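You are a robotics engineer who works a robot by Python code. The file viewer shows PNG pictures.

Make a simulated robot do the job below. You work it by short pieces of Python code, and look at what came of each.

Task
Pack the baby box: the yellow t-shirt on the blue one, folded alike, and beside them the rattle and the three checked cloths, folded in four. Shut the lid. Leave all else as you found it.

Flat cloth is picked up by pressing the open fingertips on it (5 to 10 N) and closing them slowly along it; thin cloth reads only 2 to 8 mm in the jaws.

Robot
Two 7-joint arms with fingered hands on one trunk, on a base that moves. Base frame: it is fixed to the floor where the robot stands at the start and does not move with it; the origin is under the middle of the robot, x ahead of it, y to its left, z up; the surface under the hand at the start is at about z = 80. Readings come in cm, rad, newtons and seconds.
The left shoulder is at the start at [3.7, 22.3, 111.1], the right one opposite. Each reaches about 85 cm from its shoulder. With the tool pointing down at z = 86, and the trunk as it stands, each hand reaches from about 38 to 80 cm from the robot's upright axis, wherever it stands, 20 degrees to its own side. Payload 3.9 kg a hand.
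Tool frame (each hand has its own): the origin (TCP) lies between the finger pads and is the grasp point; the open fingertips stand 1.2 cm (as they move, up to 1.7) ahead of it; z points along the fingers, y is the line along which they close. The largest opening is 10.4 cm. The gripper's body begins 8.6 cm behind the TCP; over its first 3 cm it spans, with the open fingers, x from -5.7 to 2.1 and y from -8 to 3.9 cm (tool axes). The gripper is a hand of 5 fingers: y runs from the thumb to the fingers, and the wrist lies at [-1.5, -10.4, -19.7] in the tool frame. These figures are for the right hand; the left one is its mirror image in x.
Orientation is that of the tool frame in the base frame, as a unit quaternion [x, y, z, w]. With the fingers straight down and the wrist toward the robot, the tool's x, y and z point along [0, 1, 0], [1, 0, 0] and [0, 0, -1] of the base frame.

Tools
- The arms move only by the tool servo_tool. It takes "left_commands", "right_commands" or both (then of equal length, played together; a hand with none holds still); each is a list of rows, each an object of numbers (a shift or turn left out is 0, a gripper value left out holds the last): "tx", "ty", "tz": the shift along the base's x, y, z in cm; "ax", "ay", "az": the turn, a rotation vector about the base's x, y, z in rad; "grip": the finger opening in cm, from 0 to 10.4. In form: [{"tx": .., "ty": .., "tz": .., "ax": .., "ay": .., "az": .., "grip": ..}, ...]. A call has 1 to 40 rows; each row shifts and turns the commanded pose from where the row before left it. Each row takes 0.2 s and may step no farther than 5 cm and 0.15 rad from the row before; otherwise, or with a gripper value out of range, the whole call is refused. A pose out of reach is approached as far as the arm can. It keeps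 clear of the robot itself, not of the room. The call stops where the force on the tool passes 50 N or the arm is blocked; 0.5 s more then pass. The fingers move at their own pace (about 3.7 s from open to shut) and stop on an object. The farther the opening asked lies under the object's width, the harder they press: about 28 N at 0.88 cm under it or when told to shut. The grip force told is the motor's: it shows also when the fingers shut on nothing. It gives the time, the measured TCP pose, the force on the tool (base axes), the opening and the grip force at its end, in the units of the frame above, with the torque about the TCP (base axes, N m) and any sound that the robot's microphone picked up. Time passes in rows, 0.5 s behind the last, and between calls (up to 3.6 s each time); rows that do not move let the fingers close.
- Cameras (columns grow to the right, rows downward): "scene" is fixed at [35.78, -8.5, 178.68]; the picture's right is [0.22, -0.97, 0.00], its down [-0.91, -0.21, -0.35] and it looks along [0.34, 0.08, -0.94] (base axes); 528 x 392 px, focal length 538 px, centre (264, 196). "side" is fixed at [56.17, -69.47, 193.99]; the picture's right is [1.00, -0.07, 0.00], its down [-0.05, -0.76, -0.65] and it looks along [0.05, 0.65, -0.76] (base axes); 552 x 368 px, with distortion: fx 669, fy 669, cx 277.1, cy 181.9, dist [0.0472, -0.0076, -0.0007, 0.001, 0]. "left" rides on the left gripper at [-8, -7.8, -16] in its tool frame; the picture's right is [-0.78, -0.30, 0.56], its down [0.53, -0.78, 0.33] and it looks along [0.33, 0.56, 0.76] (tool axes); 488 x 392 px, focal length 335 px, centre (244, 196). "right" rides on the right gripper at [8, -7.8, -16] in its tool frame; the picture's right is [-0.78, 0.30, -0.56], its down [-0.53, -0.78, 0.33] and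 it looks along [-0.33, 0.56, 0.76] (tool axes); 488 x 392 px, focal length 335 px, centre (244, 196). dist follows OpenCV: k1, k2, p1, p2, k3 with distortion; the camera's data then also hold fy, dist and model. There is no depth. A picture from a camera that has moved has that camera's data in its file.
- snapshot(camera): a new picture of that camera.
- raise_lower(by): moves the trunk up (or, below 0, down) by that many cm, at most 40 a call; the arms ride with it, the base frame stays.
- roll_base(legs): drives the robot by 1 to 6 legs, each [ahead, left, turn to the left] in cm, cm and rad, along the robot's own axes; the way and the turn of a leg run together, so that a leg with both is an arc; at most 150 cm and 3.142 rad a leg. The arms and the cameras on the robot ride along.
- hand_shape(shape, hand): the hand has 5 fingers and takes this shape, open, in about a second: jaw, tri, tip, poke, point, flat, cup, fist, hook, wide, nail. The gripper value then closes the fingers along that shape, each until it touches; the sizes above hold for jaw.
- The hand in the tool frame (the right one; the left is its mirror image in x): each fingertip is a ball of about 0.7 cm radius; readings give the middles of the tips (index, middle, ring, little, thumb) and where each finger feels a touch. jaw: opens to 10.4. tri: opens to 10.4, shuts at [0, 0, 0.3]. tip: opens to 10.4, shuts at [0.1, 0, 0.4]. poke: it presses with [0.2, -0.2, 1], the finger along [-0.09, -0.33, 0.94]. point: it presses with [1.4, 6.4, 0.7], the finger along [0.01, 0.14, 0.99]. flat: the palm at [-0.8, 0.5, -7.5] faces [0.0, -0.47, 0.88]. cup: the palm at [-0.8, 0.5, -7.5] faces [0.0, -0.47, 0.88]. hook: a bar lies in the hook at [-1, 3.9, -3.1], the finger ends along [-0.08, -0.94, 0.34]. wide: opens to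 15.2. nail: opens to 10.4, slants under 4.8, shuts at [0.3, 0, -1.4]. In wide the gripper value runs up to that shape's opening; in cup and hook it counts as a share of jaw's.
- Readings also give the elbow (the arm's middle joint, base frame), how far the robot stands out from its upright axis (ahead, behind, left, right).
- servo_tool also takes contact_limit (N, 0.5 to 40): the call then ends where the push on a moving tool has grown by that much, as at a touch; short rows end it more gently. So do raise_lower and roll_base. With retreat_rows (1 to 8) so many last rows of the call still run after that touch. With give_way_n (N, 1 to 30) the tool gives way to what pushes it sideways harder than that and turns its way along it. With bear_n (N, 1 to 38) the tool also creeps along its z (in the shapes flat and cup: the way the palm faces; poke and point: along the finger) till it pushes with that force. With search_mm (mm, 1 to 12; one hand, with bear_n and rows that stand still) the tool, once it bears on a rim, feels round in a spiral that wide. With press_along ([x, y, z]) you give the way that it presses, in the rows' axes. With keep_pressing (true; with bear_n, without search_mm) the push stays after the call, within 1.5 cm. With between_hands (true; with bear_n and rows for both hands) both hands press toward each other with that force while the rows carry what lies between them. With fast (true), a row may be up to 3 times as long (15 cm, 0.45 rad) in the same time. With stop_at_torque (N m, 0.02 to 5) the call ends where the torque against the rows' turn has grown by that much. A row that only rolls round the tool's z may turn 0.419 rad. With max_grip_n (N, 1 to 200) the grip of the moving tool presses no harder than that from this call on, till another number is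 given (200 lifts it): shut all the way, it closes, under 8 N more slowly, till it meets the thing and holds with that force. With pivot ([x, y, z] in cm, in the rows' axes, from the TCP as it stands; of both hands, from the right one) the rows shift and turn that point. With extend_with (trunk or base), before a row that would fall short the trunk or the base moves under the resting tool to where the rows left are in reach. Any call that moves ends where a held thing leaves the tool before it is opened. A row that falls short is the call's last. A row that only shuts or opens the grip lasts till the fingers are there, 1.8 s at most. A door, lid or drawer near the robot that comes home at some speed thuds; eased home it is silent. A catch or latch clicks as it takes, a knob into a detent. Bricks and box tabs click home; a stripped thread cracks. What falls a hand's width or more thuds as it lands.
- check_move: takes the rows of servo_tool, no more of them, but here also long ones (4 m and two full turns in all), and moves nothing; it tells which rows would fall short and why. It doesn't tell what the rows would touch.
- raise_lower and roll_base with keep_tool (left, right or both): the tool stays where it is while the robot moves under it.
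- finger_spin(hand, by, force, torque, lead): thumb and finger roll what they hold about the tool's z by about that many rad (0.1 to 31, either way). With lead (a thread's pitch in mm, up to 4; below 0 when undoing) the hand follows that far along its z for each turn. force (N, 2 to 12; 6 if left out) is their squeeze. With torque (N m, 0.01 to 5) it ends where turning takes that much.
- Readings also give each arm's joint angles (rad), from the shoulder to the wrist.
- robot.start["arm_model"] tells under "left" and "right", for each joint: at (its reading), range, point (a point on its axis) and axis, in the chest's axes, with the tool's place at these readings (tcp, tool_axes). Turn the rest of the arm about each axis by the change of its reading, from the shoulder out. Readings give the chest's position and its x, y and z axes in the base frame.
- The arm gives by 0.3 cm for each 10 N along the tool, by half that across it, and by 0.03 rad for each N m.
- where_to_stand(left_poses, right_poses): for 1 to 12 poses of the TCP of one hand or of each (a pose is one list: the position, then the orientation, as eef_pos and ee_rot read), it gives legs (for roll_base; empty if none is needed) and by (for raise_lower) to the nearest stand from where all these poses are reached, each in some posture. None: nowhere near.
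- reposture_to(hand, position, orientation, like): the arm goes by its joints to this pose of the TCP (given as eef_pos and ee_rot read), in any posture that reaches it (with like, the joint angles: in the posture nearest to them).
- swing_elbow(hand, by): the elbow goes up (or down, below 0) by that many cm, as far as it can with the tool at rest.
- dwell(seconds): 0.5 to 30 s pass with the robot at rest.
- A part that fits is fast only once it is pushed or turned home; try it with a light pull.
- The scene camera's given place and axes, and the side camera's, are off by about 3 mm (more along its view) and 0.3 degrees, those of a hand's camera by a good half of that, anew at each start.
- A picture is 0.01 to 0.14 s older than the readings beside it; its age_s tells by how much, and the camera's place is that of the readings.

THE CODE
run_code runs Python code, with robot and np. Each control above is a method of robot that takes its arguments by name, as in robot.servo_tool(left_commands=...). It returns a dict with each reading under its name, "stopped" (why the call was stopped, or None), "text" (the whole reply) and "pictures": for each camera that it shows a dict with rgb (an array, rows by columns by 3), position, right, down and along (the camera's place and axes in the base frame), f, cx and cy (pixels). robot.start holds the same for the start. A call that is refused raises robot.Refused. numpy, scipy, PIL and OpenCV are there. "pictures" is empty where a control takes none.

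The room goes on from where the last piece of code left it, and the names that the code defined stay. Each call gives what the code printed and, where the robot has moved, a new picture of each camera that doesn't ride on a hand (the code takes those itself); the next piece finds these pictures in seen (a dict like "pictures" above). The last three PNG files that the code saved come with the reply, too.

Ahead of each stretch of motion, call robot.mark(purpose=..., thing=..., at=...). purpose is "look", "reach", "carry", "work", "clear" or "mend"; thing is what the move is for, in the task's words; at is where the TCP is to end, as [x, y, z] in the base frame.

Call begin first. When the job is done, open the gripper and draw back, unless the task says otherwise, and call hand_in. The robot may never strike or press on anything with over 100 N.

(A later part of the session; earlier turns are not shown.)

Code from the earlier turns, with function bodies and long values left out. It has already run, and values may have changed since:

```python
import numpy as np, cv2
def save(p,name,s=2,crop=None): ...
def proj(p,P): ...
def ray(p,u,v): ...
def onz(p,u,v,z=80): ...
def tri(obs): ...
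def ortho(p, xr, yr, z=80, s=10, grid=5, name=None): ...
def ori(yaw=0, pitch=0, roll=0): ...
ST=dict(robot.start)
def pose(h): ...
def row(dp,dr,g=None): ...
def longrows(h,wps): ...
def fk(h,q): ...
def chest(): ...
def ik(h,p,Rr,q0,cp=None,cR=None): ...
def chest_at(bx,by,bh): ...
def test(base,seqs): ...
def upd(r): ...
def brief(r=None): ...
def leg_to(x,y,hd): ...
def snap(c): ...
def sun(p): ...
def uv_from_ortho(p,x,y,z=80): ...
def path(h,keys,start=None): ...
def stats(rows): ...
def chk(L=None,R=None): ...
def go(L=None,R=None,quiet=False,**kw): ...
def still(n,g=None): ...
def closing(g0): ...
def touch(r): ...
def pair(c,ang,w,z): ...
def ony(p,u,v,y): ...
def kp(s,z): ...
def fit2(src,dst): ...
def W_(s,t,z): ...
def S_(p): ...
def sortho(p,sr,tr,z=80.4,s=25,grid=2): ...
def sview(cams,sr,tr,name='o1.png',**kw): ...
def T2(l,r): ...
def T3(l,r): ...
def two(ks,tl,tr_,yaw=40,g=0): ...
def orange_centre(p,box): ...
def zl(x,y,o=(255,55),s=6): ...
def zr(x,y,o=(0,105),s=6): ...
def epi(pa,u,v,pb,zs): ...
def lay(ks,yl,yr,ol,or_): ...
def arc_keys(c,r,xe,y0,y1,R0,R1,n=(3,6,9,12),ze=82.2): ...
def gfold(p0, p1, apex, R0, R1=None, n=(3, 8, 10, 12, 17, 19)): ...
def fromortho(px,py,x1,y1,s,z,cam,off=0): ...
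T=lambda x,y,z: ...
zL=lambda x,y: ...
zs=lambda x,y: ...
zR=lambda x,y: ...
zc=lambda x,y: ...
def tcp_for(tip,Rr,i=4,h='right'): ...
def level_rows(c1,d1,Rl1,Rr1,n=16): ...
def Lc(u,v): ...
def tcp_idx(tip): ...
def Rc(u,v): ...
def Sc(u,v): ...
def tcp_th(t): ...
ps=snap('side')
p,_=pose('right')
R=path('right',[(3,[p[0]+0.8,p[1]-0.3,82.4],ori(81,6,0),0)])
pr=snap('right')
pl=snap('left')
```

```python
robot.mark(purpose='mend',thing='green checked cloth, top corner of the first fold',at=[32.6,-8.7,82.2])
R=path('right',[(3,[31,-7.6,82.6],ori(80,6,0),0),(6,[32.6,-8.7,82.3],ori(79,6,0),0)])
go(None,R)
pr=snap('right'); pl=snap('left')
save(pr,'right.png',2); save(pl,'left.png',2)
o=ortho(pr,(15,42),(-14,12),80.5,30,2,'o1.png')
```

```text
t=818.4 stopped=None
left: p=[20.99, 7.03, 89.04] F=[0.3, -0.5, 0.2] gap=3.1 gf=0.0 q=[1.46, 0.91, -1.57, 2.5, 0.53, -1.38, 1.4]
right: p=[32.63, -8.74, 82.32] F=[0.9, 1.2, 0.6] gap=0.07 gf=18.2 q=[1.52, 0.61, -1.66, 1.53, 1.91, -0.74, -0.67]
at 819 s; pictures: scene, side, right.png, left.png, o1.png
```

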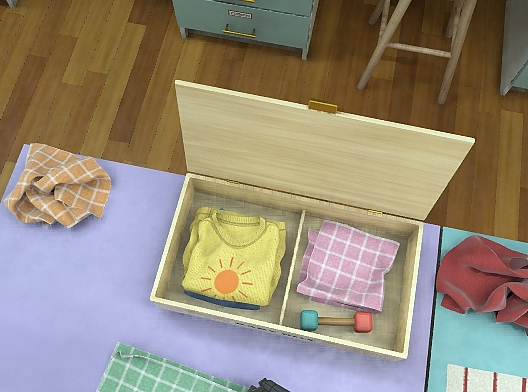

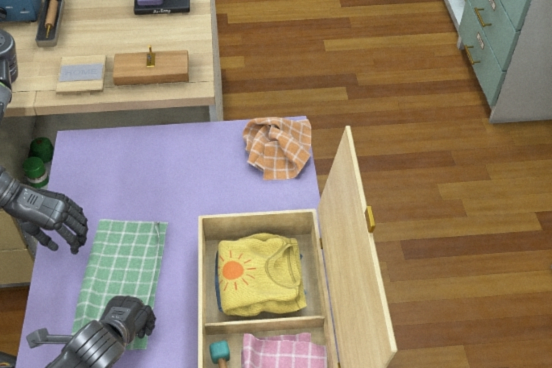

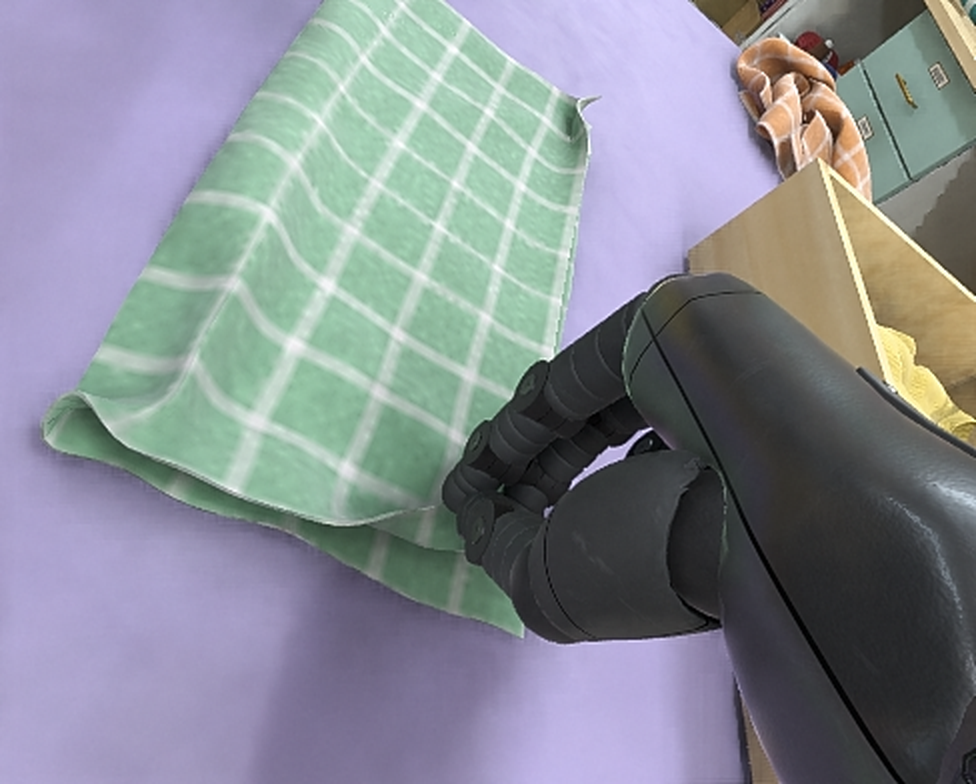

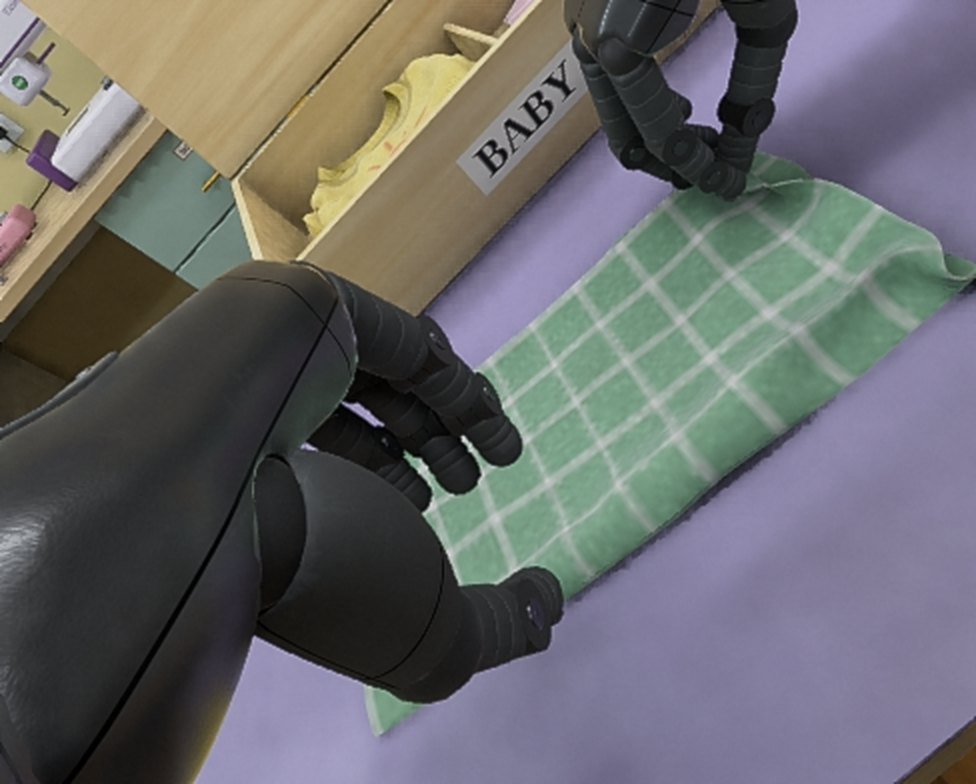

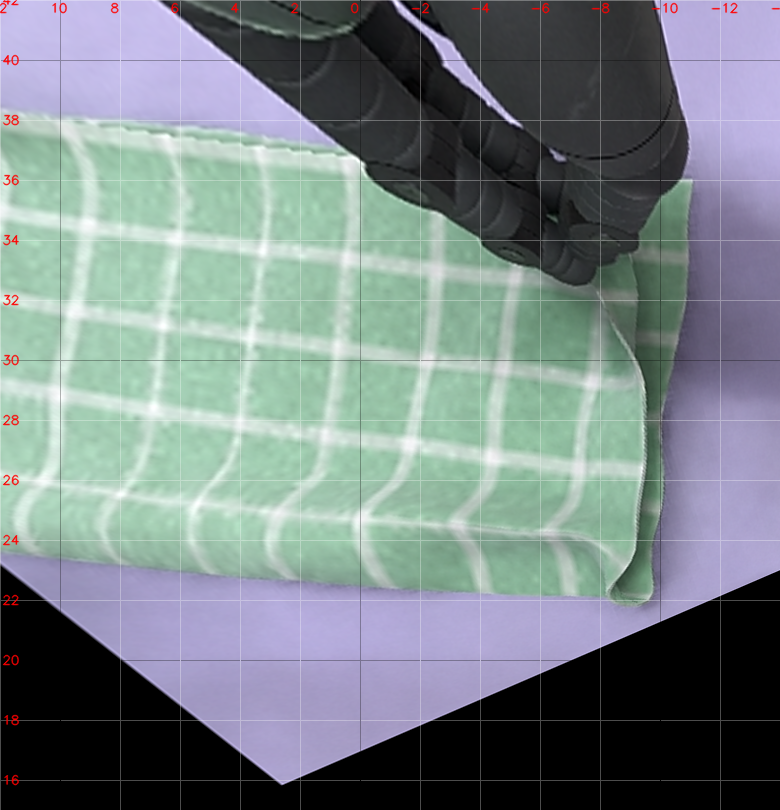

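```python
robot.mark(purpose='clear',thing='green checked cloth',at=[32.5,-10.5,86])
R=path('right',[(5,[32.7,-10.0,82.2],ori(79,4,0),2.8),(7,[32.6,-10.8,82.5],ori(79,4,0),3.2),(10,[31.5,-10.5,86.5],ori(79,4,0),3.5)])
go(None,R)
pr=snap('right'); pl=snap('left'); ps=snap('side')
save(pr,'right.png',2); save(pl,'left.png',2)
o=ortho(pr,(15,42),(-14,22),80.5,24,2,'o1.png')
```

```text
t=821.0 stopped=None
left: p=[20.98, 7.04, 89.05] F=[0.2, -0.4, 0.2] gap=3.1 gf=0.0 q=[1.47, 0.91, -1.57, 2.5, 0.53, -1.38, 1.4]
right: p=[31.44, -10.49, 86.51] F=[1.4, 1.3, 0.6] gap=3.56 gf=0.1 q=[1.62, 0.68, -1.68, 1.63, 1.91, -0.8, -0.6]
at 821 s; pictures: scene, side, right.png, left.png, o1.png
```

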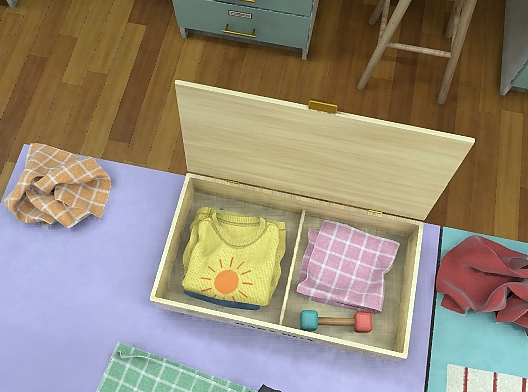

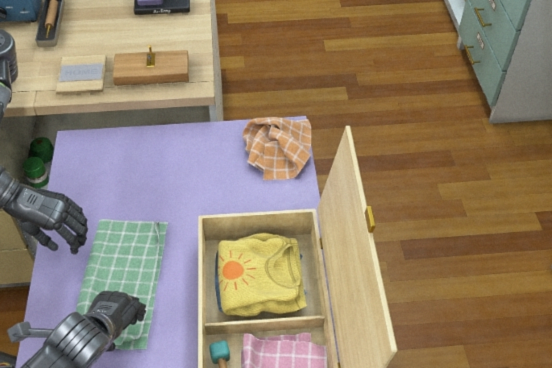

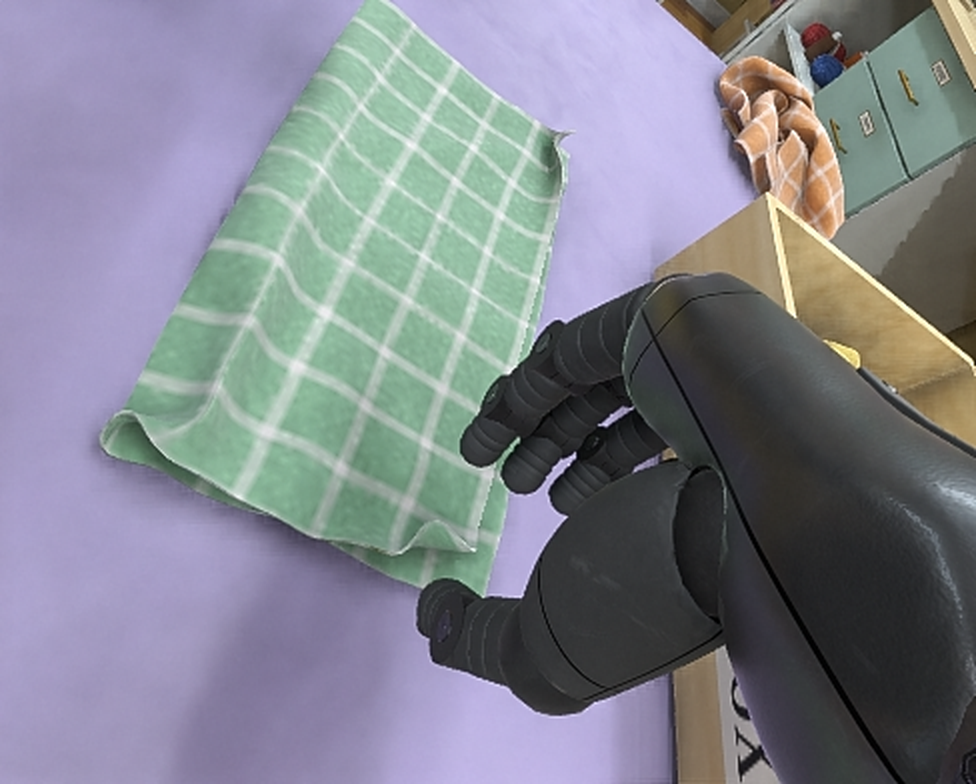

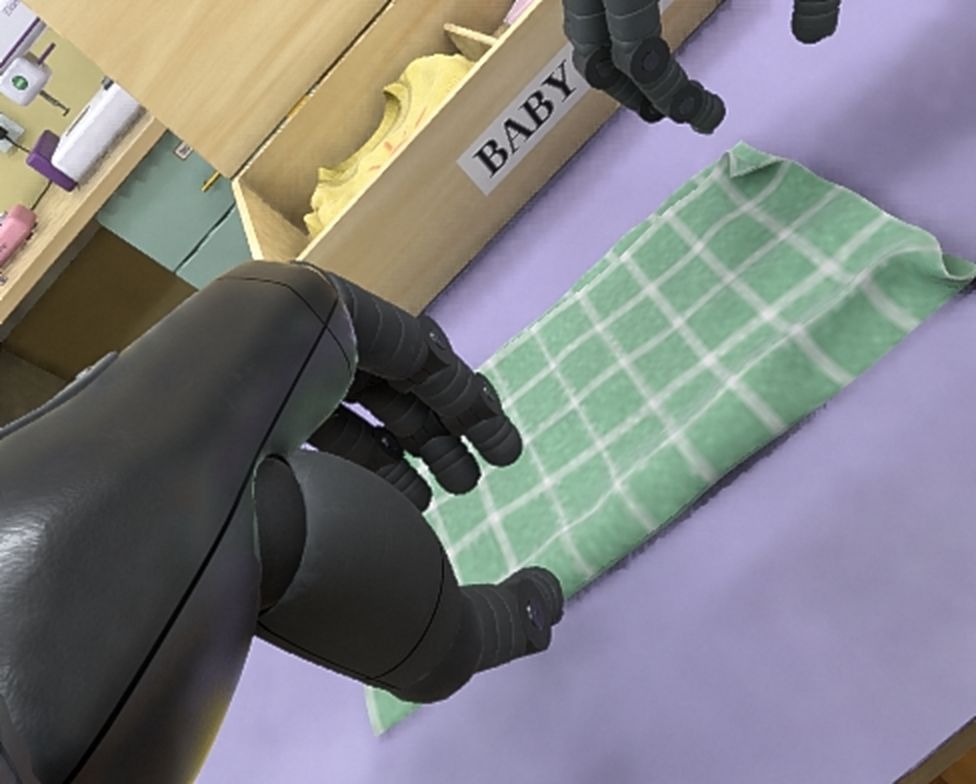

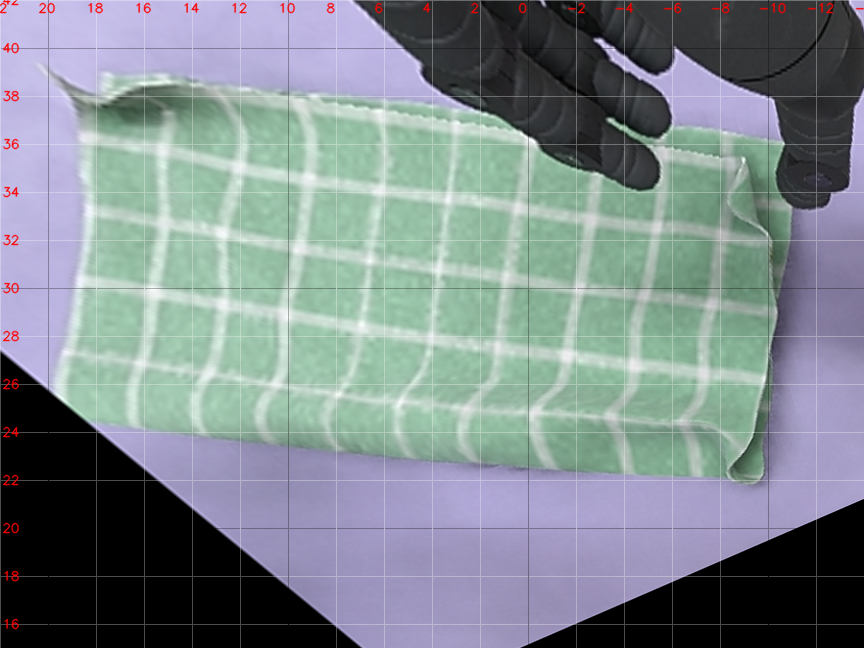

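```python
brief()
robot.mark(purpose='reach',thing='green checked cloth',at=[30.4,4.1,81.5])
L=path('left',[(4,[20,17,93],ori(-15,14,0),3.1),(12,[19,30,96],ori(-18,18,0),3.1),(16,[19,30,96],ori(-18,18,0),3.1)])
R=path('right',[(4,[31.2,-8,87],ori(80,3,0),5.8),(12,[30.5,3.5,85],ori(84,1,0),10.4),(16,[30.4,4.1,82.2],ori(84,1,0),10.4)])
print(chk(L,R))
```

```text
t=821.0 stopped=None
left: p=[20.98, 7.04, 89.05] F=[0.2, -0.4, 0.2] gap=3.1 gf=0.0 q=[1.47, 0.91, -1.57, 2.5, 0.53, -1.38, 1.4]
right: p=[31.44, -10.49, 86.51] F=[1.4, 1.3, 0.6] gap=3.56 gf=0.1 q=[1.62, 0.68, -1.68, 1.63, 1.91, -0.8, -0.6]
L (16, np.float64(3.0), np.float64(0.011))
R (16, np.float64(1.91), np.float64(0.01))
['left hand would fall short: row 1, 2, 3, 4, 5, 6 (row 1: joint 4 at its end (1 is at the shoulder); short by 1.7 cm and 0.0 rad; another posture of the arm reaches the last pose; with extend_with the robot looks for a place from which the rows are in reach)']
False
at 821 s; pictures: scene, side
```

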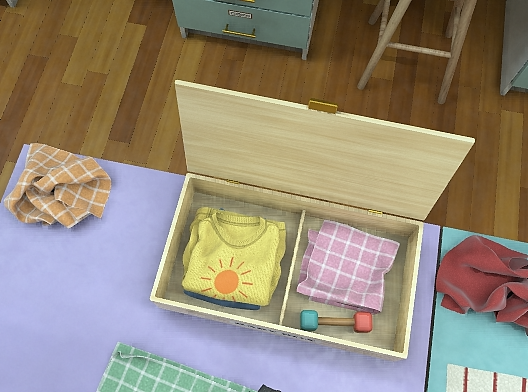

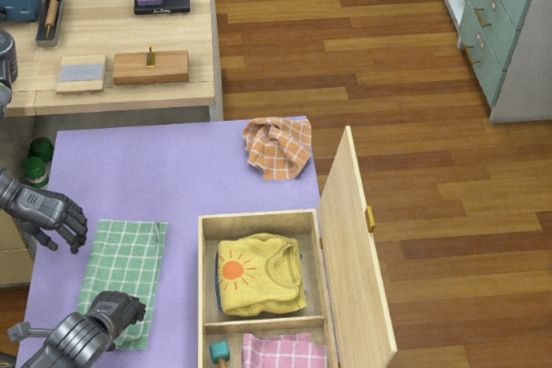

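```python
L=path('left',[(4,[23.5,17,90.5],ori(-15,12,0),3.1),(12,[24,30,92],ori(-18,14,0),3.1),(16,[24,30,92],ori(-18,14,0),3.1)])
R=path('right',[(4,[31.2,-8,87],ori(80,3,0),5.8),(12,[30.5,3.5,85],ori(84,1,0),10.4),(16,[30.4,4.1,82.2],ori(84,1,0),10.4)])
print(chk(L,R))
R2=path('right',[(4,[31.2,-8,87],ori(80,3,0),5.8),(12,[30.5,3.5,85],ori(84,1,0),10.4),(16,[30.4,4.1,81.3],ori(84,1,0),10.4),(24,[28.5,4.1,81.3],ori(42,1,0),10.4),(32,[26.5,4.1,81.3],ori(0,1,0),10.4),(36,[23.9,4.1,81.3],ori(0,1,0),10.4)])
L2=L+[row([0,0,0],[0,0,0])]*20
print(chk(L2,R2))
```

```text
L (16, np.float64(2.89), np.float64(0.008))
R (16, np.float64(1.91), np.float64(0.01))
['every row is in reach']
True
L (36, np.float64(2.89), np.float64(0.008))
R (36, np.float64(1.91), np.float64(0.092))
['every row is in reach']
True
at 821 s; pictures: scene, side
```

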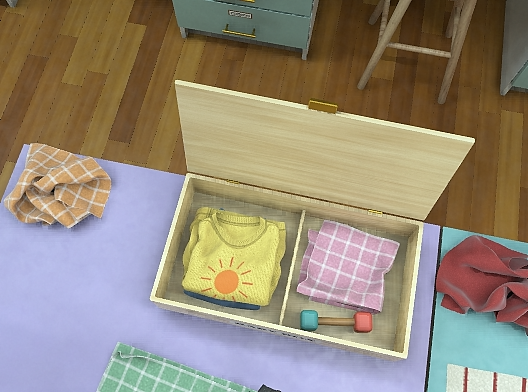

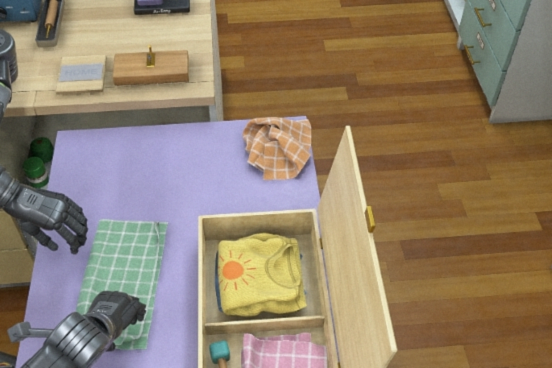

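```python
robot.mark(purpose='reach',thing='green checked cloth',at=[30.4,4.1,81.4])
R=path('right',[(4,[31.2,-8,87],ori(80,3,0),5.8),(12,[30.5,3.5,85],ori(84,1,0),10.4),(16,[30.4,4.1,81.8],ori(84,1,0),10.4)])
go(L,R,quiet=True)
robot.mark(purpose='work',thing='green checked cloth',at=[29,4.1,81.3])
go(None,still(4),bear_n=6,press_along=[0,0,-1])
p,_=pose('right')
R=path('right',[(9,[29,4.1,p[2]],ori(42,1,0),10.4)])
go(None,R,bear_n=6,press_along=[0,0,-1])
pr=snap('right'); ps=snap('side')
save(pr,'right.png',2)
o=ortho(ps,(6,46),(-14,26),80.5,22,2,'o3.png')
```

```text
t=826.6 stopped=None
left: p=[23.93, 29.91, 91.97] F=[0.2, -0.3, 0.2] gap=3.1 gf=0.1 q=[1.48, 1.66, -1.48, 2.23, 1.18, -0.64, 0.45]
right: p=[30.43, 4.16, 81.18] F=[0.9, 0.8, 3.6] gap=9.92 gf=0.1 q=[1.57, 0.25, -1.75, 1.39, 1.78, -0.73, -0.45]
t=828.9 stopped=None
left: p=[23.9, 29.92, 91.98] F=[0.3, -0.2, 0.1] gap=3.1 gf=0.1 q=[1.48, 1.66, -1.48, 2.23, 1.18, -0.64, 0.45]
right: p=[29.0, 4.17, 81.14] F=[0.8, 1.6, 6.6] gap=9.39 gf=0.0 q=[1.63, 0.26, -1.85, 1.7, 0.91, -0.84, 1.02]
at 829 s; pictures: scene, side, right.png, o3.png
```

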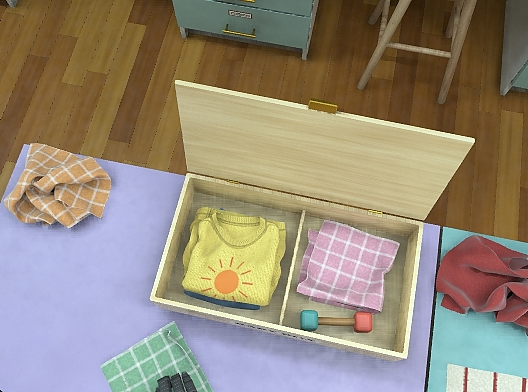

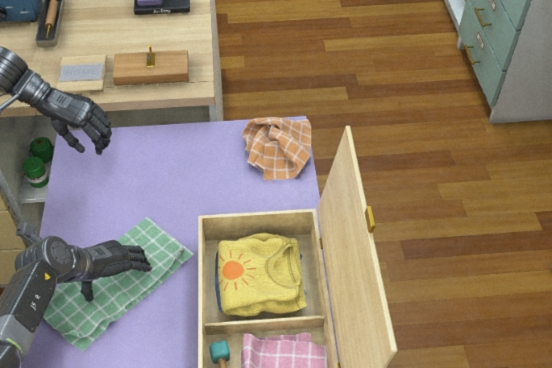

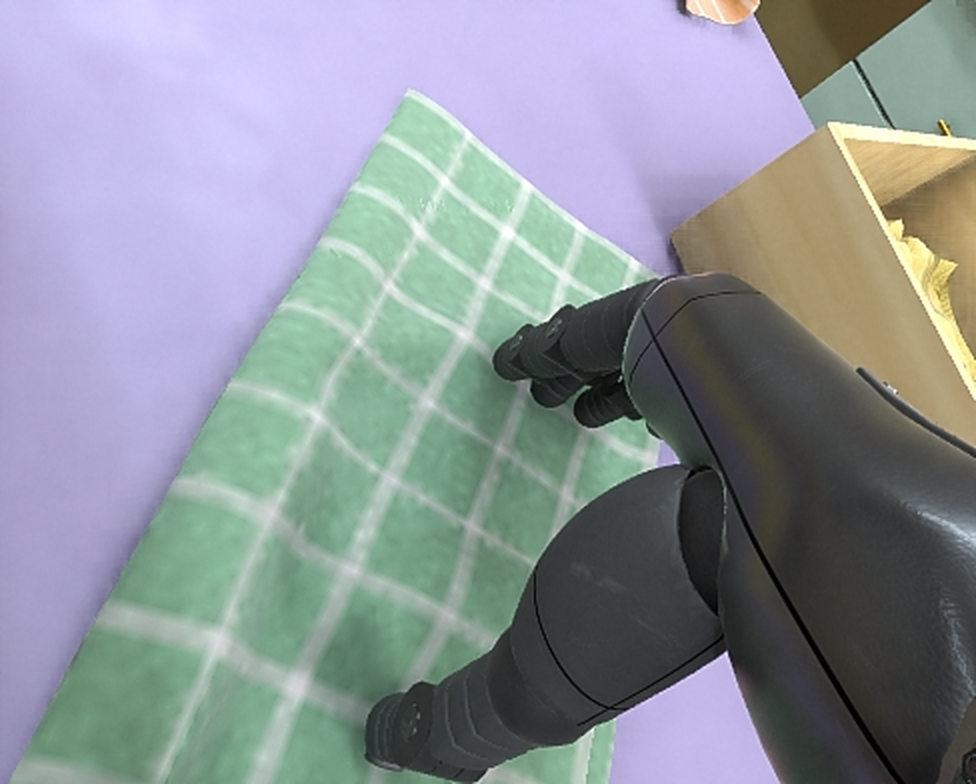

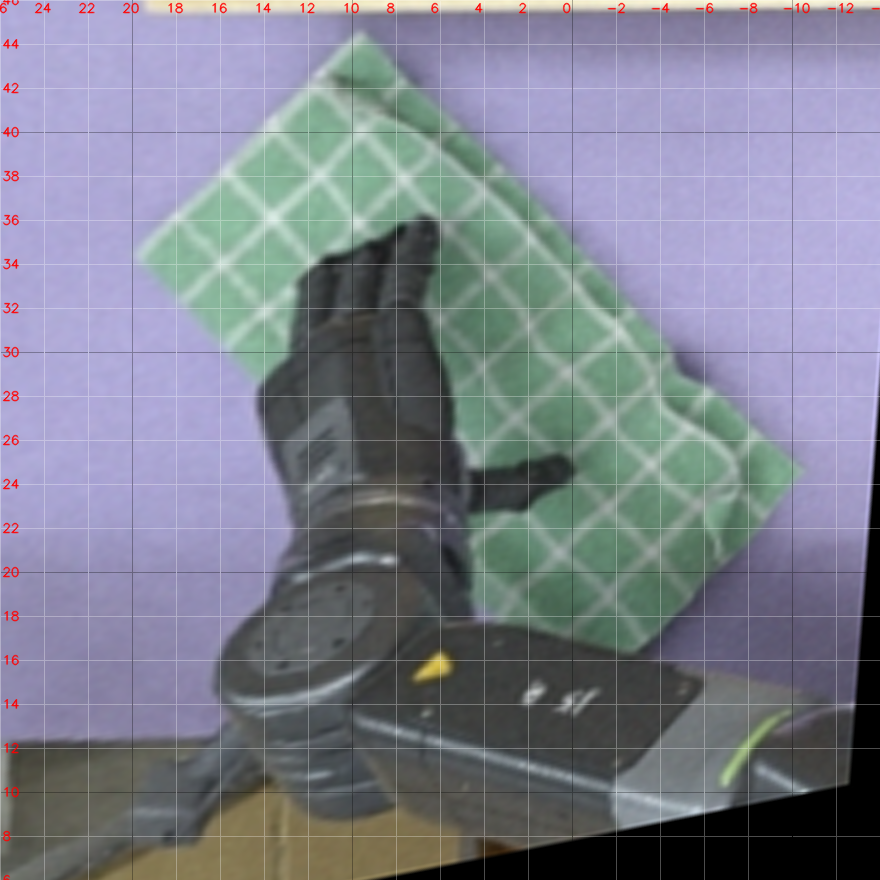

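```python
robot.mark(purpose='work',thing='green checked cloth',at=[22.9,4.1,81.2])
p,_=pose('right')
R=path('right',[(9,[27,4.1,p[2]],ori(3,1,0),10.4),(15,[22.9,4.1,p[2]],ori(-3,1,0),10.4)])
print(chk(None,R))
go(None,R,bear_n=6,press_along=[0,0,-1])
pr=snap('right'); ps=snap('side'); pl=snap('left')
save(pr,'right.png',2)
o=ortho(ps,(4,44),(-14,26),80.3,22,2,'o3.png')
```

```text
R (15, np.float64(0.86), np.float64(0.077))
['every row is in reach']
True
t=833.3 stopped=None
left: p=[23.89, 29.93, 91.99] F=[0.2, -0.1, 0.1] gap=3.1 gf=0.1 q=[1.48, 1.66, -1.48, 2.24, 1.18, -0.64, 0.45]
right: p=[23.0, 4.01, 81.18] F=[2.9, 1.6, 6.7] gap=9.39 gf=0.2 q=[1.51, 0.05, -1.75, 1.83, 0.74, -1.64, 1.88]
at 834 s; pictures: scene, side, right.png, o3.png
```

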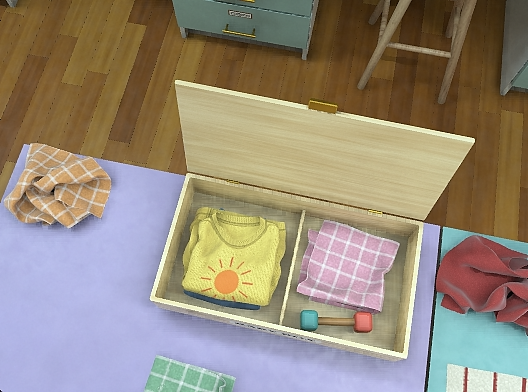

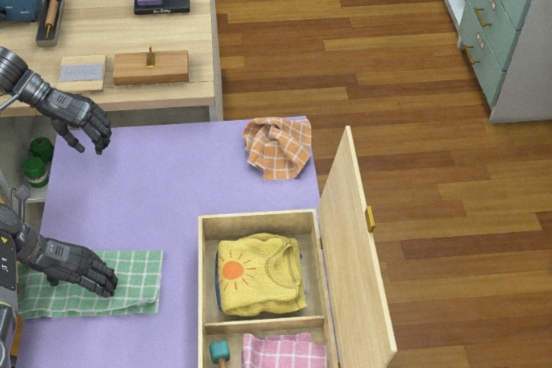

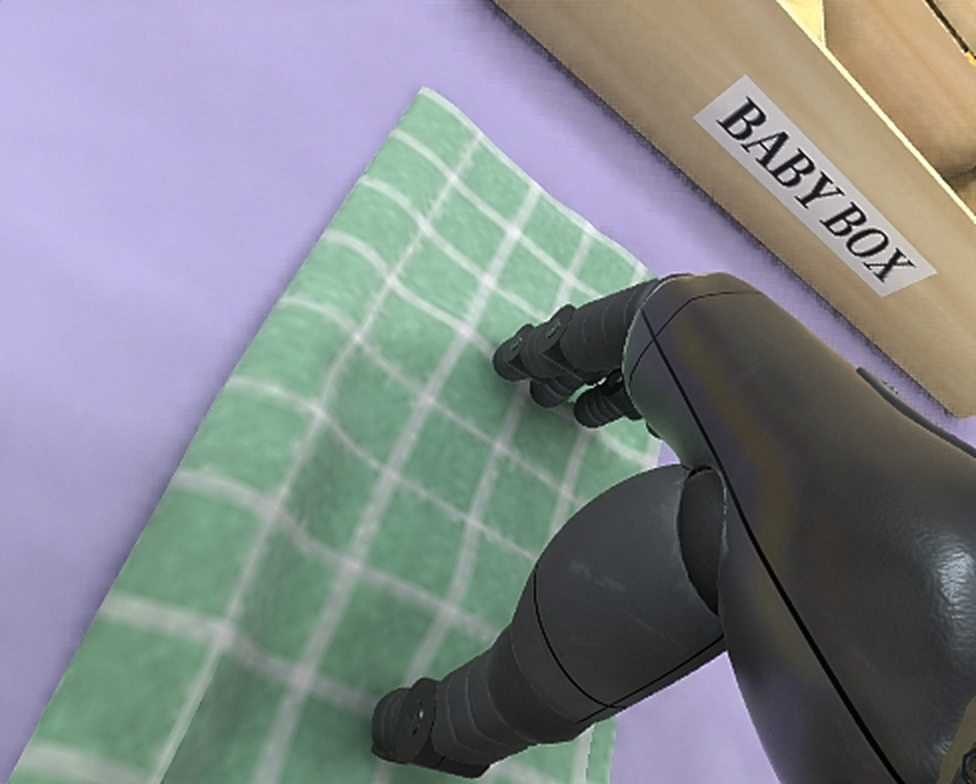

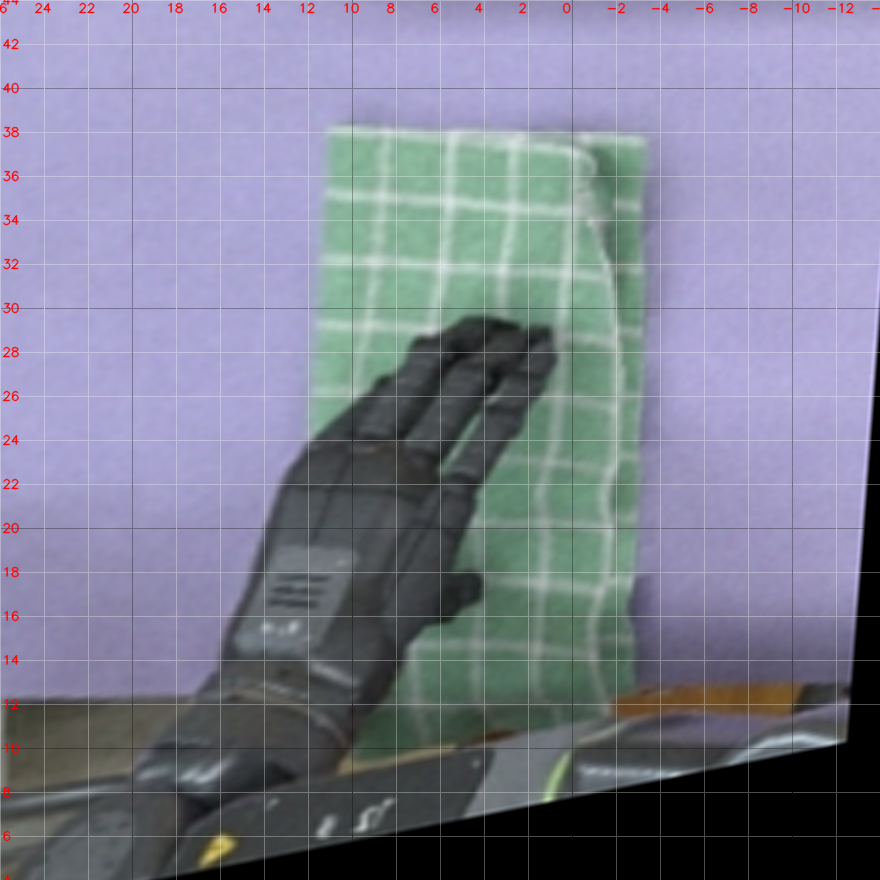

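```python
print(chest_at(-36,4,0))
print({k:(v if not isinstance(v,dict) else list(v.keys())) for k,v in ST.items() if k not in('pictures','text')})
cp,cR=chest_at(-38,4.5,0)
q0=np.array([1.5,0.5,-1.75,1.9,0.6,-0.8,0.8])
print(ik('right',np.array([11,-0.5,80]),ori(20,50,10),q0,cp,cR))
am=robot.start['arm_model']
print([j['range'] for j in am['right']['joints']] if 'joints' in am['right'] else am['right'])
```

```text
(array([-36.07,   3.95, 111.44]), array([[ 9.954e-01,  0.000e+00,  9.600e-02],
       [ 0.000e+00,  1.000e+00, -4.000e-04],
       [-9.600e-02,  4.000e-04,  9.954e-01]]))
{'stopped': None, 't': 833.3, 'left_eef_pos': [23.89, 29.93, 91.99], 'left_ee_rot': [0.802, 0.584, 0.072, 0.1], 'left_ft_force': [0.2, -0.1, 0.1], 'left_torque': [0.02, 0.03, -0.01], 'left_finger_gap': 3.1, 'left_finger_force': 0.1, 'left_shape': 'jaw', 'left_fingertips': [[-0.57, 2.24, 0.44], [1.14, 2.14, 0.4], [2.8, 2.29, -0.05], [4.21, 2.5, -1.17], [0.02, -2.34, 0.31]], 'left_joint angles': [1.48, 1.658, -1.482, 2.236, 1.176, -0.637, 0.45], 'left_elbow': [-16.29, 50.5, 111.4], 'right_eef_pos': [23.0, 4.01, 81.18], 'right_ee_rot': [0.725, 0.688, 0.004, 0.008], 'right_ft_force': [2.9, 1.6, 6.7], 'right_torque': [-0.26, 0.01, -0.05], 'right_finger_gap': 9.39, 'right_finger_force': 0.2, 'right_shape': 'jaw', 'right_fingertips': [[0.65, 5.9, 0.28], [-1.08, 5.91, 0.45], [-2.8, 5.98, -0.06], [-4.22, 5.69, -1.93], [-0.01, -5.54, 0.2]], 'right_joint angles': [1.506, 0.054, -1.751, 1.826, 0.735, -1.635, 1.881], 'right_elbow': [17.2, -26.6, 105.4], 'trunk travel left (down, up)': [-22.9, 16.3], 'robot x, y, heading': [-19.04, -4.48, 0.0], 'stands out': [50.0, 40.0, 62.0, 28.0], 'chest position': [-19.19, -4.37, 111.36], 'chest axes': [[0.9954, 0.0034, -0.0955], [-0.0037, 1.0, -0.0023], [0.0955, 0.0026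, 0.9954]], 'arm_model': ['left', 'right'], "left joints allow a turn about the tool's z of": [3.491, -2.269], "right joints allow a turn about the tool's z of": [1.396, -1.396], 'left_mean force': [0.19, -0.26, 0.15], 'right_mean force': [0.88, 1.25, 1.48], 'right_still pressing with': 6, 'stopped in row 4 (left hand)': 'the held thing left the tool; the commanded pose is now the measured one', 'left_touch': [None, None, None, None, [-0.3, -2.85, 1.21]], 'right_touch': [None, None, None, None, [0.28, -2.53, 1.17]], 'stopped in row 4 (right hand)': 'the held thing left the tool; the commanded pose is now the measured one', 'stopped in row 5 (left hand)': "the force on the tool changed by as much as was asked; the commanded pose now lies on the row's line, as far along as the tool got", 'stopped in row 11 (right hand)': 'the held thing left the tool; the commanded pose is now the measured one', 'stopped in row 7 (left hand)': 'the held thing left the tool; the commanded pose is now the measured one', 'stopped in row 2 (left hand)': 'the held thing left the tool; the commanded pose is now the measured one', 'stopped in row 3 (right hand)': 'the held thing left the tool; the commanded pose is now the measured one'}
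(array([ 0.94023385,  0.7290429 , -1.67271274,  1.98668276, -0.85867784,
       -1.04546285,  2.03418302]), np.float64(0.001925540199554311), np.float64(0.00011209495360756386), array([[-34.28172   , -10.860024  , 111.1288    ],
       [-34.28422878, -17.810024  , 111.12863093],
       [-28.7965385 , -24.35672022, 106.26636723],
       [-15.13554383, -38.14614652,  93.89190884],
       [-12.16171966, -29.59840243,  89.94015134],
       [ -8.73391119, -10.10707453,  84.34646758],
       [ -3.58245297,  -8.18333886,  84.06835645]]))
{'at': [2.35864, 0.85748, -1.48021, 1.77343, -1.51704, 1.68773, -2.22111], 'range': [[-1.15192, 2.96706], [-0.40143, 2.56563], [-2.56563, 2.56563], [0.03491, 2.51327], [-2.86234, 2.86234], [-2.00713, 2.00713], [-3.00197, 3.00197]], 'point': [[3.8, -15.31, 0.06], [3.8, -22.26, 0.06], [8.33, -29.69, 4.63], [19.83, -45.72, 16.49], [24.44, -39.29, 22.4], [31.92, -23.03, 32.53], [35.65, -23.03, 28.48]], 'axis': [[0.0, -1.0, 0.0004], [0.7101, -0.0003, -0.7041], [0.4607, -0.756, 0.465], [-0.7553, -0.0589, 0.6527], [0.3638, 0.7907, 0.4923], [-0.5849, 0.6053, -0.5399], [0.6775, -0.0013, -0.7355]], 'slides': [False, False, False, False, False, False, False], 'tcp': [44.26, -21.56, 13.92], 'tool_axes': [[0.0008, 1.0, -0.001], [0.9951, -0.0007, 0.0984], [0.0984, -0.0011, -0.9951]]}
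at 834 s; pictures: none, as the robot has not moved
```

```python
np.set_printoptions(precision=2,suppress=True)
def M(R): return R.as_matrix() if hasattr(R,'as_matrix') else np.array(R)
print(M(ori(0,60,15)))
rg=np.array(am['right']['range'])
for bx in (-34,-38,-42):
    cp,cR=chest_at(bx,4.5,0)
    for pit in (40,50,60,70):
        for yaw,rol in ((20,0),(15,8)):
            Rr=ori(yaw,pit,rol); P=np.array([11,-0.7,80.])
            q,ep,er,pts=ik('right',P,Rr,q0,cp,cR)
            cam=P+M(Rr)@np.array([8,-7.8,-16])
            print(bx,pit,yaw,rol,q,round(ep,2),round(er,3),'marg',round(min((q-rg[:,0]).min(),(rg[:,1]-q).min()),2),'cam',cam,'elb',pts[3],'wr',pts[6])
    for pit in (-18,-10,0):
        Rr=ori(10,pit,15); P=np.array([37,-0.7,82.3])
        q,ep,er,pts=ik('right',P,Rr,q0,cp,cR)
        print(' end',bx,pit,q,round(ep,2),round(er,3),'cam',P+M(Rr)@np.array([8,-7.8,-16]))
```

```text
[[-0.    0.5   0.87]
 [ 0.97 -0.22  0.13]
 [ 0.26  0.84 -0.48]]
-34 40 20 0 [ 0.94  0.75 -1.65  2.17 -0.59 -1.13  1.63] 0.0 0.0 marg 0.34 cam [-7.02  1.26 87.24] elb [-11.49 -38.71  94.18] wr [-2.89 -7.34 87.16]
-34 40 15 8 [ 0.9   0.73 -1.62  2.17 -0.6  -1.19  1.76] 0.0 0.0 marg 0.35 cam [-6.5   1.77 88.29] elb [-11.77 -38.25  93.33] wr [-3.16 -7.06 86.89]
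-34 50 20 0 [ 0.96  0.73 -1.79  2.1  -0.88 -1.2   1.84] 0.0 0.0 marg 0.41 cam [-7.97  0.91 84.31] elb [-11.05 -38.28  94.15] wr [-3.84 -7.69 84.39]
-34 50 15 8 [ 0.93  0.7  -1.77  2.09 -0.87 -1.29  1.95] 0.0 0.0 marg 0.42 cam [-7.58  1.9  85.38] elb [-11.05 -37.39  93.13] wr [-4.23 -6.94 84.14]
-34 60 20 0 [ 1.03  0.67 -1.98  1.99 -1.1  -1.36  2.03] 0.0 0.0 marg 0.52 cam [-8.42  0.74 81.25] elb [ -9.2  -36.74  94.56] wr [-4.32 -7.86 81.49]
-34 60 15 8 [ 0.98  0.63 -1.94  1.98 -1.06 -1.46  2.11] 0.0 0.0 marg 0.53 cam [-8.16  2.19 82.35] elb [ -9.36 -35.58  93.14] wr [-4.84 -6.69 81.27]
-34 70 20 0 [ 1.08  0.58 -2.13  1.86 -1.23 -1.56  2.17] 0.0 0.0 marg 0.43 cam [-8.37  0.76 78.14] elb [ -7.24 -34.26  94.51] wr [-4.32 -7.86 78.54]
-34 70 15 8 [ 1.02  0.53 -2.07  1.85 -1.18 -1.65  2.23] 0.0 0.0 marg 0.36 cam [-8.22  2.62 79.27] elb [ -7.65 -33.    92.84] wr [-4.94 -6.29 78.35]
 end -34 -18 [ 1.51 -0.09 -1.09  0.13  1.32 -1.1   0.01] 1.85 0.044 cam [ 34.01   1.99 101.4 ]
 end -34 -10 [ 1.47 -0.03 -1.14  0.27  1.32 -1.    0.09] 0.03 0.001 cam [ 31.6   1.7 100.9]
 end -34 0 [ 1.41  0.22 -1.36  0.79  1.25 -0.82  0.48] 0.0 0.0 cam [28.7   1.48 99.83]
-38 40 20 0 [ 0.95  0.73 -1.57  2.06 -0.52 -1.02  1.61] 0.0 0.0 marg 0.45 cam [-7.02  1.26 87.24] elb [-14.76 -38.11  94.27] wr [-2.89 -7.34 87.16]
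-38 40 15 8 [ 0.92  0.71 -1.55  2.06 -0.54 -1.08  1.75] 0.0 0.0 marg 0.45 cam [-6.5   1.77 88.29] elb [-15.01 -37.66  93.47] wr [-3.16 -7.06 86.89]
-38 50 20 0 [ 0.98  0.71 -1.72  2.   -0.84 -1.09  1.86] 0.0 0.0 marg 0.51 cam [-7.97  0.91 84.31] elb [-14.28 -37.77  94.42] wr [-3.84 -7.69 84.39]
-38 50 15 8 [ 0.96  0.68 -1.71  1.99 -0.82 -1.19  1.97] 0.0 0.0 marg 0.52 cam [-7.58  1.9  85.38] elb [-14.23 -36.92  93.53] wr [-4.23 -6.95 84.14]
-38 60 20 0 [ 1.07  0.65 -1.93  1.9  -1.06 -1.27  2.09] 0.0 0.0 marg 0.62 cam [-8.42  0.74 81.25] elb [-12.23 -36.22  95.26] wr [-4.32 -7.86 81.49]
-38 60 15 8 [ 1.02  0.61 -1.89  1.89 -1.01 -1.37  2.16] 0.0 0.0 marg 0.62 cam [-8.16  2.19 82.35] elb [-12.38 -35.15  93.89] wr [-4.84 -6.69 81.27]
-38 70 20 0 [ 1.12  0.56 -2.11  1.77 -1.18 -1.49  2.25] 0.0 0.0 marg 0.46 cam [-8.37  0.76 78.14] elb [-10.21 -33.65  95.42] wr [-4.32 -7.86 78.54]
-38 70 15 8 [ 1.06  0.52 -2.04  1.76 -1.13 -1.57  2.29] 0.0 0.0 marg 0.43 cam [-8.22  2.62 79.27] elb [-10.62 -32.5   93.77] wr [-4.94 -6.29 78.35]
 end -38 -18 [ 1.51 -0.08 -1.1   0.13  1.33 -1.04  0.01] 4.51 0.104 cam [ 34.01   1.99 101.4 ]
 end -38 -10 [ 1.5  -0.08 -1.1   0.13  1.32 -0.93  0.  ] 2.64 0.058 cam [ 31.6   1.7 100.9]
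 end -38 0 [ 1.47 -0.08 -1.09  0.14  1.31 -0.79 -0.  ] 0.33 0.007 cam [28.7   1.48 99.83]
-42 40 20 0 [ 0.96  0.69 -1.49  1.94 -0.47 -0.92  1.58] 0.0 0.0 marg 0.57 cam [-7.02  1.26 87.24] elb [-18.02 -37.18  94.05] wr [-2.89 -7.34 87.16]
-42 40 15 8 [ 0.93  0.68 -1.47  1.94 -0.48 -0.98  1.72] 0.0 0.0 marg 0.57 cam [-6.5   1.77 88.29] elb [-18.24 -36.75  93.33] wr [-3.16 -7.06 86.89]
-42 50 20 0 [ 1.    0.68 -1.65  1.89 -0.8  -0.99  1.88] 0.0 0.0 marg 0.63 cam [-7.97  0.91 84.31] elb [-17.49 -36.96  94.46] wr [-3.84 -7.69 84.39]
-42 50 15 8 [ 0.98  0.65 -1.65  1.88 -0.78 -1.08  1.99] 0.0 0.0 marg 0.63 cam [-7.58  1.9  85.38] elb [-17.37 -36.16  93.71] wr [-4.23 -6.95 84.14]
-42 60 20 0 [ 1.11  0.62 -1.9   1.79 -1.02 -1.19  2.15] 0.0 0.0 marg 0.66 cam [-8.42  0.74 81.25] elb [-15.15 -35.4   95.87] wr [-4.32 -7.86 81.49]
-42 60 15 8 [ 1.06  0.59 -1.86  1.79 -0.97 -1.28  2.21] 0.0 0.0 marg 0.71 cam [-8.16  2.19 82.35] elb [-15.34 -34.41  94.54] wr [-4.84 -6.69 81.27]
-42 70 20 0 [ 1.16  0.52 -2.09  1.66 -1.14 -1.42  2.33] 0.0 0.0 marg 0.47 cam [-8.37  0.76 78.14] elb [-13.11 -32.7   96.23] wr [-4.32 -7.86 78.54]
-42 70 15 8 [ 1.11  0.49 -2.02  1.65 -1.08 -1.5   2.37] 0.0 0.0 marg 0.51 cam [-8.22  2.62 79.27] elb [-13.55 -31.68  94.6 ] wr [-4.94 -6.29 78.35]
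 end -42 -18 [ 1.51 -0.08 -1.14  0.13  1.36 -0.98  0.01] 7.24 0.163 cam [ 34.01   1.99 101.4 ]
 end -42 -10 [ 1.5  -0.08 -1.12  0.13  1.34 -0.88  0.01] 5.44 0.116 cam [ 31.6   1.7 100.9]
 end -42 0 [ 1.47 -0.08 -1.1   0.13  1.32 -0.73 -0.01] 3.25 0.063 cam [28.7   1.48 99.83]
at 834 s; pictures: none, as the robot has not moved
```

```python
def PZ(p,R): return list(map(float,p))+list(map(float,R.as_quat()))
for pit in (50,60):
    Rp=[PZ([7,-0.7,79.5],ori(20,pit,0)),PZ([11,-0.7,80],ori(20,pit,0)),PZ([22,-0.7,92],ori(15,20,10)),PZ([37,-0.7,82.3],ori(10,-15,15))]
    Lp=[PZ([7,9.9,79.5],ori(-20,pit,0)),PZ([11,9.9,80],ori(-20,pit,0)),PZ([22,9.9,92],ori(-15,20,-10)),PZ([37,9.9,82.3],ori(-10,-15,-15))]
    r=robot.where_to_stand(left_poses=Lp,right_poses=Rp)
    print(pit,r['text'])
for bx in (-26,-28,-30):
    cp,cR=chest_at(bx,4.5,0)
    for P,Rr in (([7,-0.7,79.5],ori(20,55,0)),([11,-0.7,80],ori(20,55,0)),([13,-0.7,86],ori(18,42,4)),([17,-0.7,91],ori(16,30,8)),([22,-0.7,92.5],ori(15,15,12)),([37,-0.7,82.3],ori(10,-18,15))):
        q,ep,er,pts=ik('right',np.array(P,float),Rr,q0,cp,cR)
        print(bx,P,q,round(ep,2),round(er,3),'marg',round(min((q-rg[:,0]).min(),(rg[:,1]-q).min()),2),'elb',pts[3],'wr',pts[6])
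```

```text
50 legs: []
by: 10.0
60 legs: [[7.5, -7.5, 0.0], [0.0, 0.0, 0.262]]
by: 10.0
-26 [7, -0.7, 79.5] [ 0.86  0.69 -2.09  2.23 -1.22 -1.56  1.82] 0.0 0.0 marg 0.28 elb [ -4.71 -37.27  91.38] wr [-8.14 -7.8  82.45]
-26 [11, -0.7, 80] [ 0.91  0.71 -2.01  2.2  -1.13 -1.46  1.85] 0.0 0.0 marg 0.31 elb [ -3.87 -37.78  92.7 ] wr [-4.14 -7.8  82.95]
-26 [13, -0.7, 86] [ 0.93  0.77 -1.67  2.45 -0.61 -1.37  1.58] 0.0 0.0 marg 0.07 elb [ -4.   -39.3   94.37] wr [-1.2  -7.36 92.5 ]
-26 [17, -0.7, 91] [ 1.22  0.77 -1.49  2.45  0.04 -1.37  1.53] 0.0 0.0 marg 0.06 elb [  0.26 -39.14 100.46] wr [  4.47  -7.24 100.41]
-26 [22, -0.7, 92.5] [ 1.5   0.76 -1.49  2.2   0.62 -1.16  1.44] 0.0 0.0 marg 0.31 elb [  2.47 -38.99 107.14] wr [ 12.59  -7.53 104.87]
-26 [37, -0.7, 82.3] [ 1.43  0.27 -1.35  0.93  1.38 -1.15  0.49] 0.0 0.0 marg 0.68 elb [  8.99 -24.79 104.04] wr [35.99 -6.76 98.13]
-28 [7, -0.7, 79.5] [ 0.89  0.7  -2.06  2.21 -1.17 -1.51  1.84] 0.0 0.0 marg 0.3 elb [ -6.24 -37.48  92.02] wr [-8.14 -7.8  82.45]
-28 [11, -0.7, 80] [ 0.94  0.71 -1.98  2.17 -1.09 -1.41  1.88] 0.0 0.0 marg 0.35 elb [ -5.45 -37.85  93.22] wr [-4.14 -7.8  82.95]
-28 [13, -0.7, 86] [ 0.95  0.78 -1.64  2.4  -0.56 -1.32  1.59] 0.0 0.0 marg 0.11 elb [ -5.61 -39.37  94.88] wr [-1.2  -7.36 92.5 ]
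-28 [17, -0.7, 91] [ 1.23  0.77 -1.48  2.39  0.07 -1.31  1.52] 0.0 0.0 marg 0.12 elb [ -1.55 -39.15 100.88] wr [  4.47  -7.24 100.41]
-28 [22, -0.7, 92.5] [ 1.51  0.75 -1.49  2.13  0.65 -1.12  1.4 ] 0.0 0.0 marg 0.38 elb [  0.82 -38.61 107.31] wr [ 12.59  -7.53 104.87]
-28 [37, -0.7, 82.3] [ 1.43  0.19 -1.29  0.76  1.37 -1.16  0.38] 0.0 0.0 marg 0.59 elb [  7.48 -22.17 104.12] wr [35.99 -6.76 98.13]
-30 [7, -0.7, 79.5] [ 0.91  0.7  -2.02  2.18 -1.13 -1.47  1.87] 0.0 0.0 marg 0.33 elb [ -7.8  -37.62  92.6 ] wr [-8.14 -7.8  82.45]
-30 [11, -0.7, 80] [ 0.96  0.71 -1.95  2.13 -1.06 -1.37  1.9 ] 0.0 0.0 marg 0.38 elb [ -7.03 -37.86  93.67] wr [-4.14 -7.8  82.95]
-30 [13, -0.7, 86] [ 0.97  0.78 -1.6   2.35 -0.52 -1.27  1.6 ] 0.0 0.0 marg 0.16 elb [ -7.24 -39.34  95.28] wr [-1.2  -7.36 92.5 ]
-30 [17, -0.7, 91] [ 1.25  0.76 -1.47  2.33  0.1  -1.25  1.51] 0.0 0.0 marg 0.19 elb [ -3.3  -39.04 101.21] wr [  4.47  -7.24 100.41]
-30 [22, -0.7, 92.5] [ 1.52  0.73 -1.49  2.06  0.67 -1.07  1.36] 0.0 0.0 marg 0.46 elb [ -0.78 -38.14 107.46] wr [ 12.59  -7.53 104.87]
-30 [37, -0.7, 82.3] [ 1.45  0.08 -1.21  0.51  1.35 -1.16  0.23] 0.01 0.0 marg 0.47 elb [  5.91 -18.44 104.77] wr [35.98 -6.76 98.13]
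at 836 s; pictures: scene, side
```

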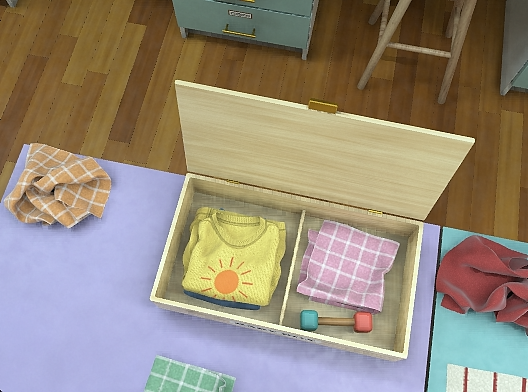

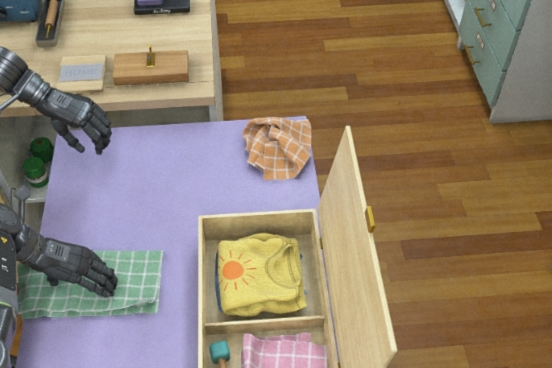

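```python
robot.mark(purpose='reach',thing='green checked cloth, near end',at=[15,-2,88])
R=path('right',[(3,[23.3,3.6,84.5],ori(0,3,0),10.0),(14,[25,-9,88],ori(20,16,5),5.0)])
L=path('left',[(3,[24.2,27,91.5],ori(-18,14,-1),3.5),(14,[25,5.5,88],ori(-20,16,-5),5.0)])
if chk(L,R):
    go(L,R,quiet=True)
    upd(robot.roll_base(legs=[leg_to(-29,2,0)]))
    brief(); print(ST['robot x, y, heading'],ST['left_elbow'],ST['right_elbow'])
    pr=snap('right'); ps=snap('side'); pl=snap('left')
    save(pr,'right.png',2); save(pl,'left.png',2)
    o=ortho(ps,(4,44),(-14,26),80.3,22,2,'o3.png')
```

```text
L (14, np.float64(2.68), np.float64(0.008))
R (14, np.float64(1.89), np.float64(0.038))
['every row is in reach']
t=843.2 stopped=None
left: p=[15.11, 11.86, 88.0] F=[-0.3, -0.3, -0.2] gap=4.84 gf=0.1 q=[1.4, 0.94, -1.56, 2.35, 0.46, -1.11, 1.34]
right: p=[14.99, -2.67, 87.75] F=[1.5, 1.1, 1.1] gap=4.93 gf=0.0 q=[1.62, 0.71, -1.81, 2.31, 0.43, -1.18, 1.6]
[-29.03, 1.4, 0.007] [-5.2, 49.3, 105.6] [1.0, -40.5, 109.4]
at 843 s; pictures: scene, side, right.png, left.png, o3.png
```

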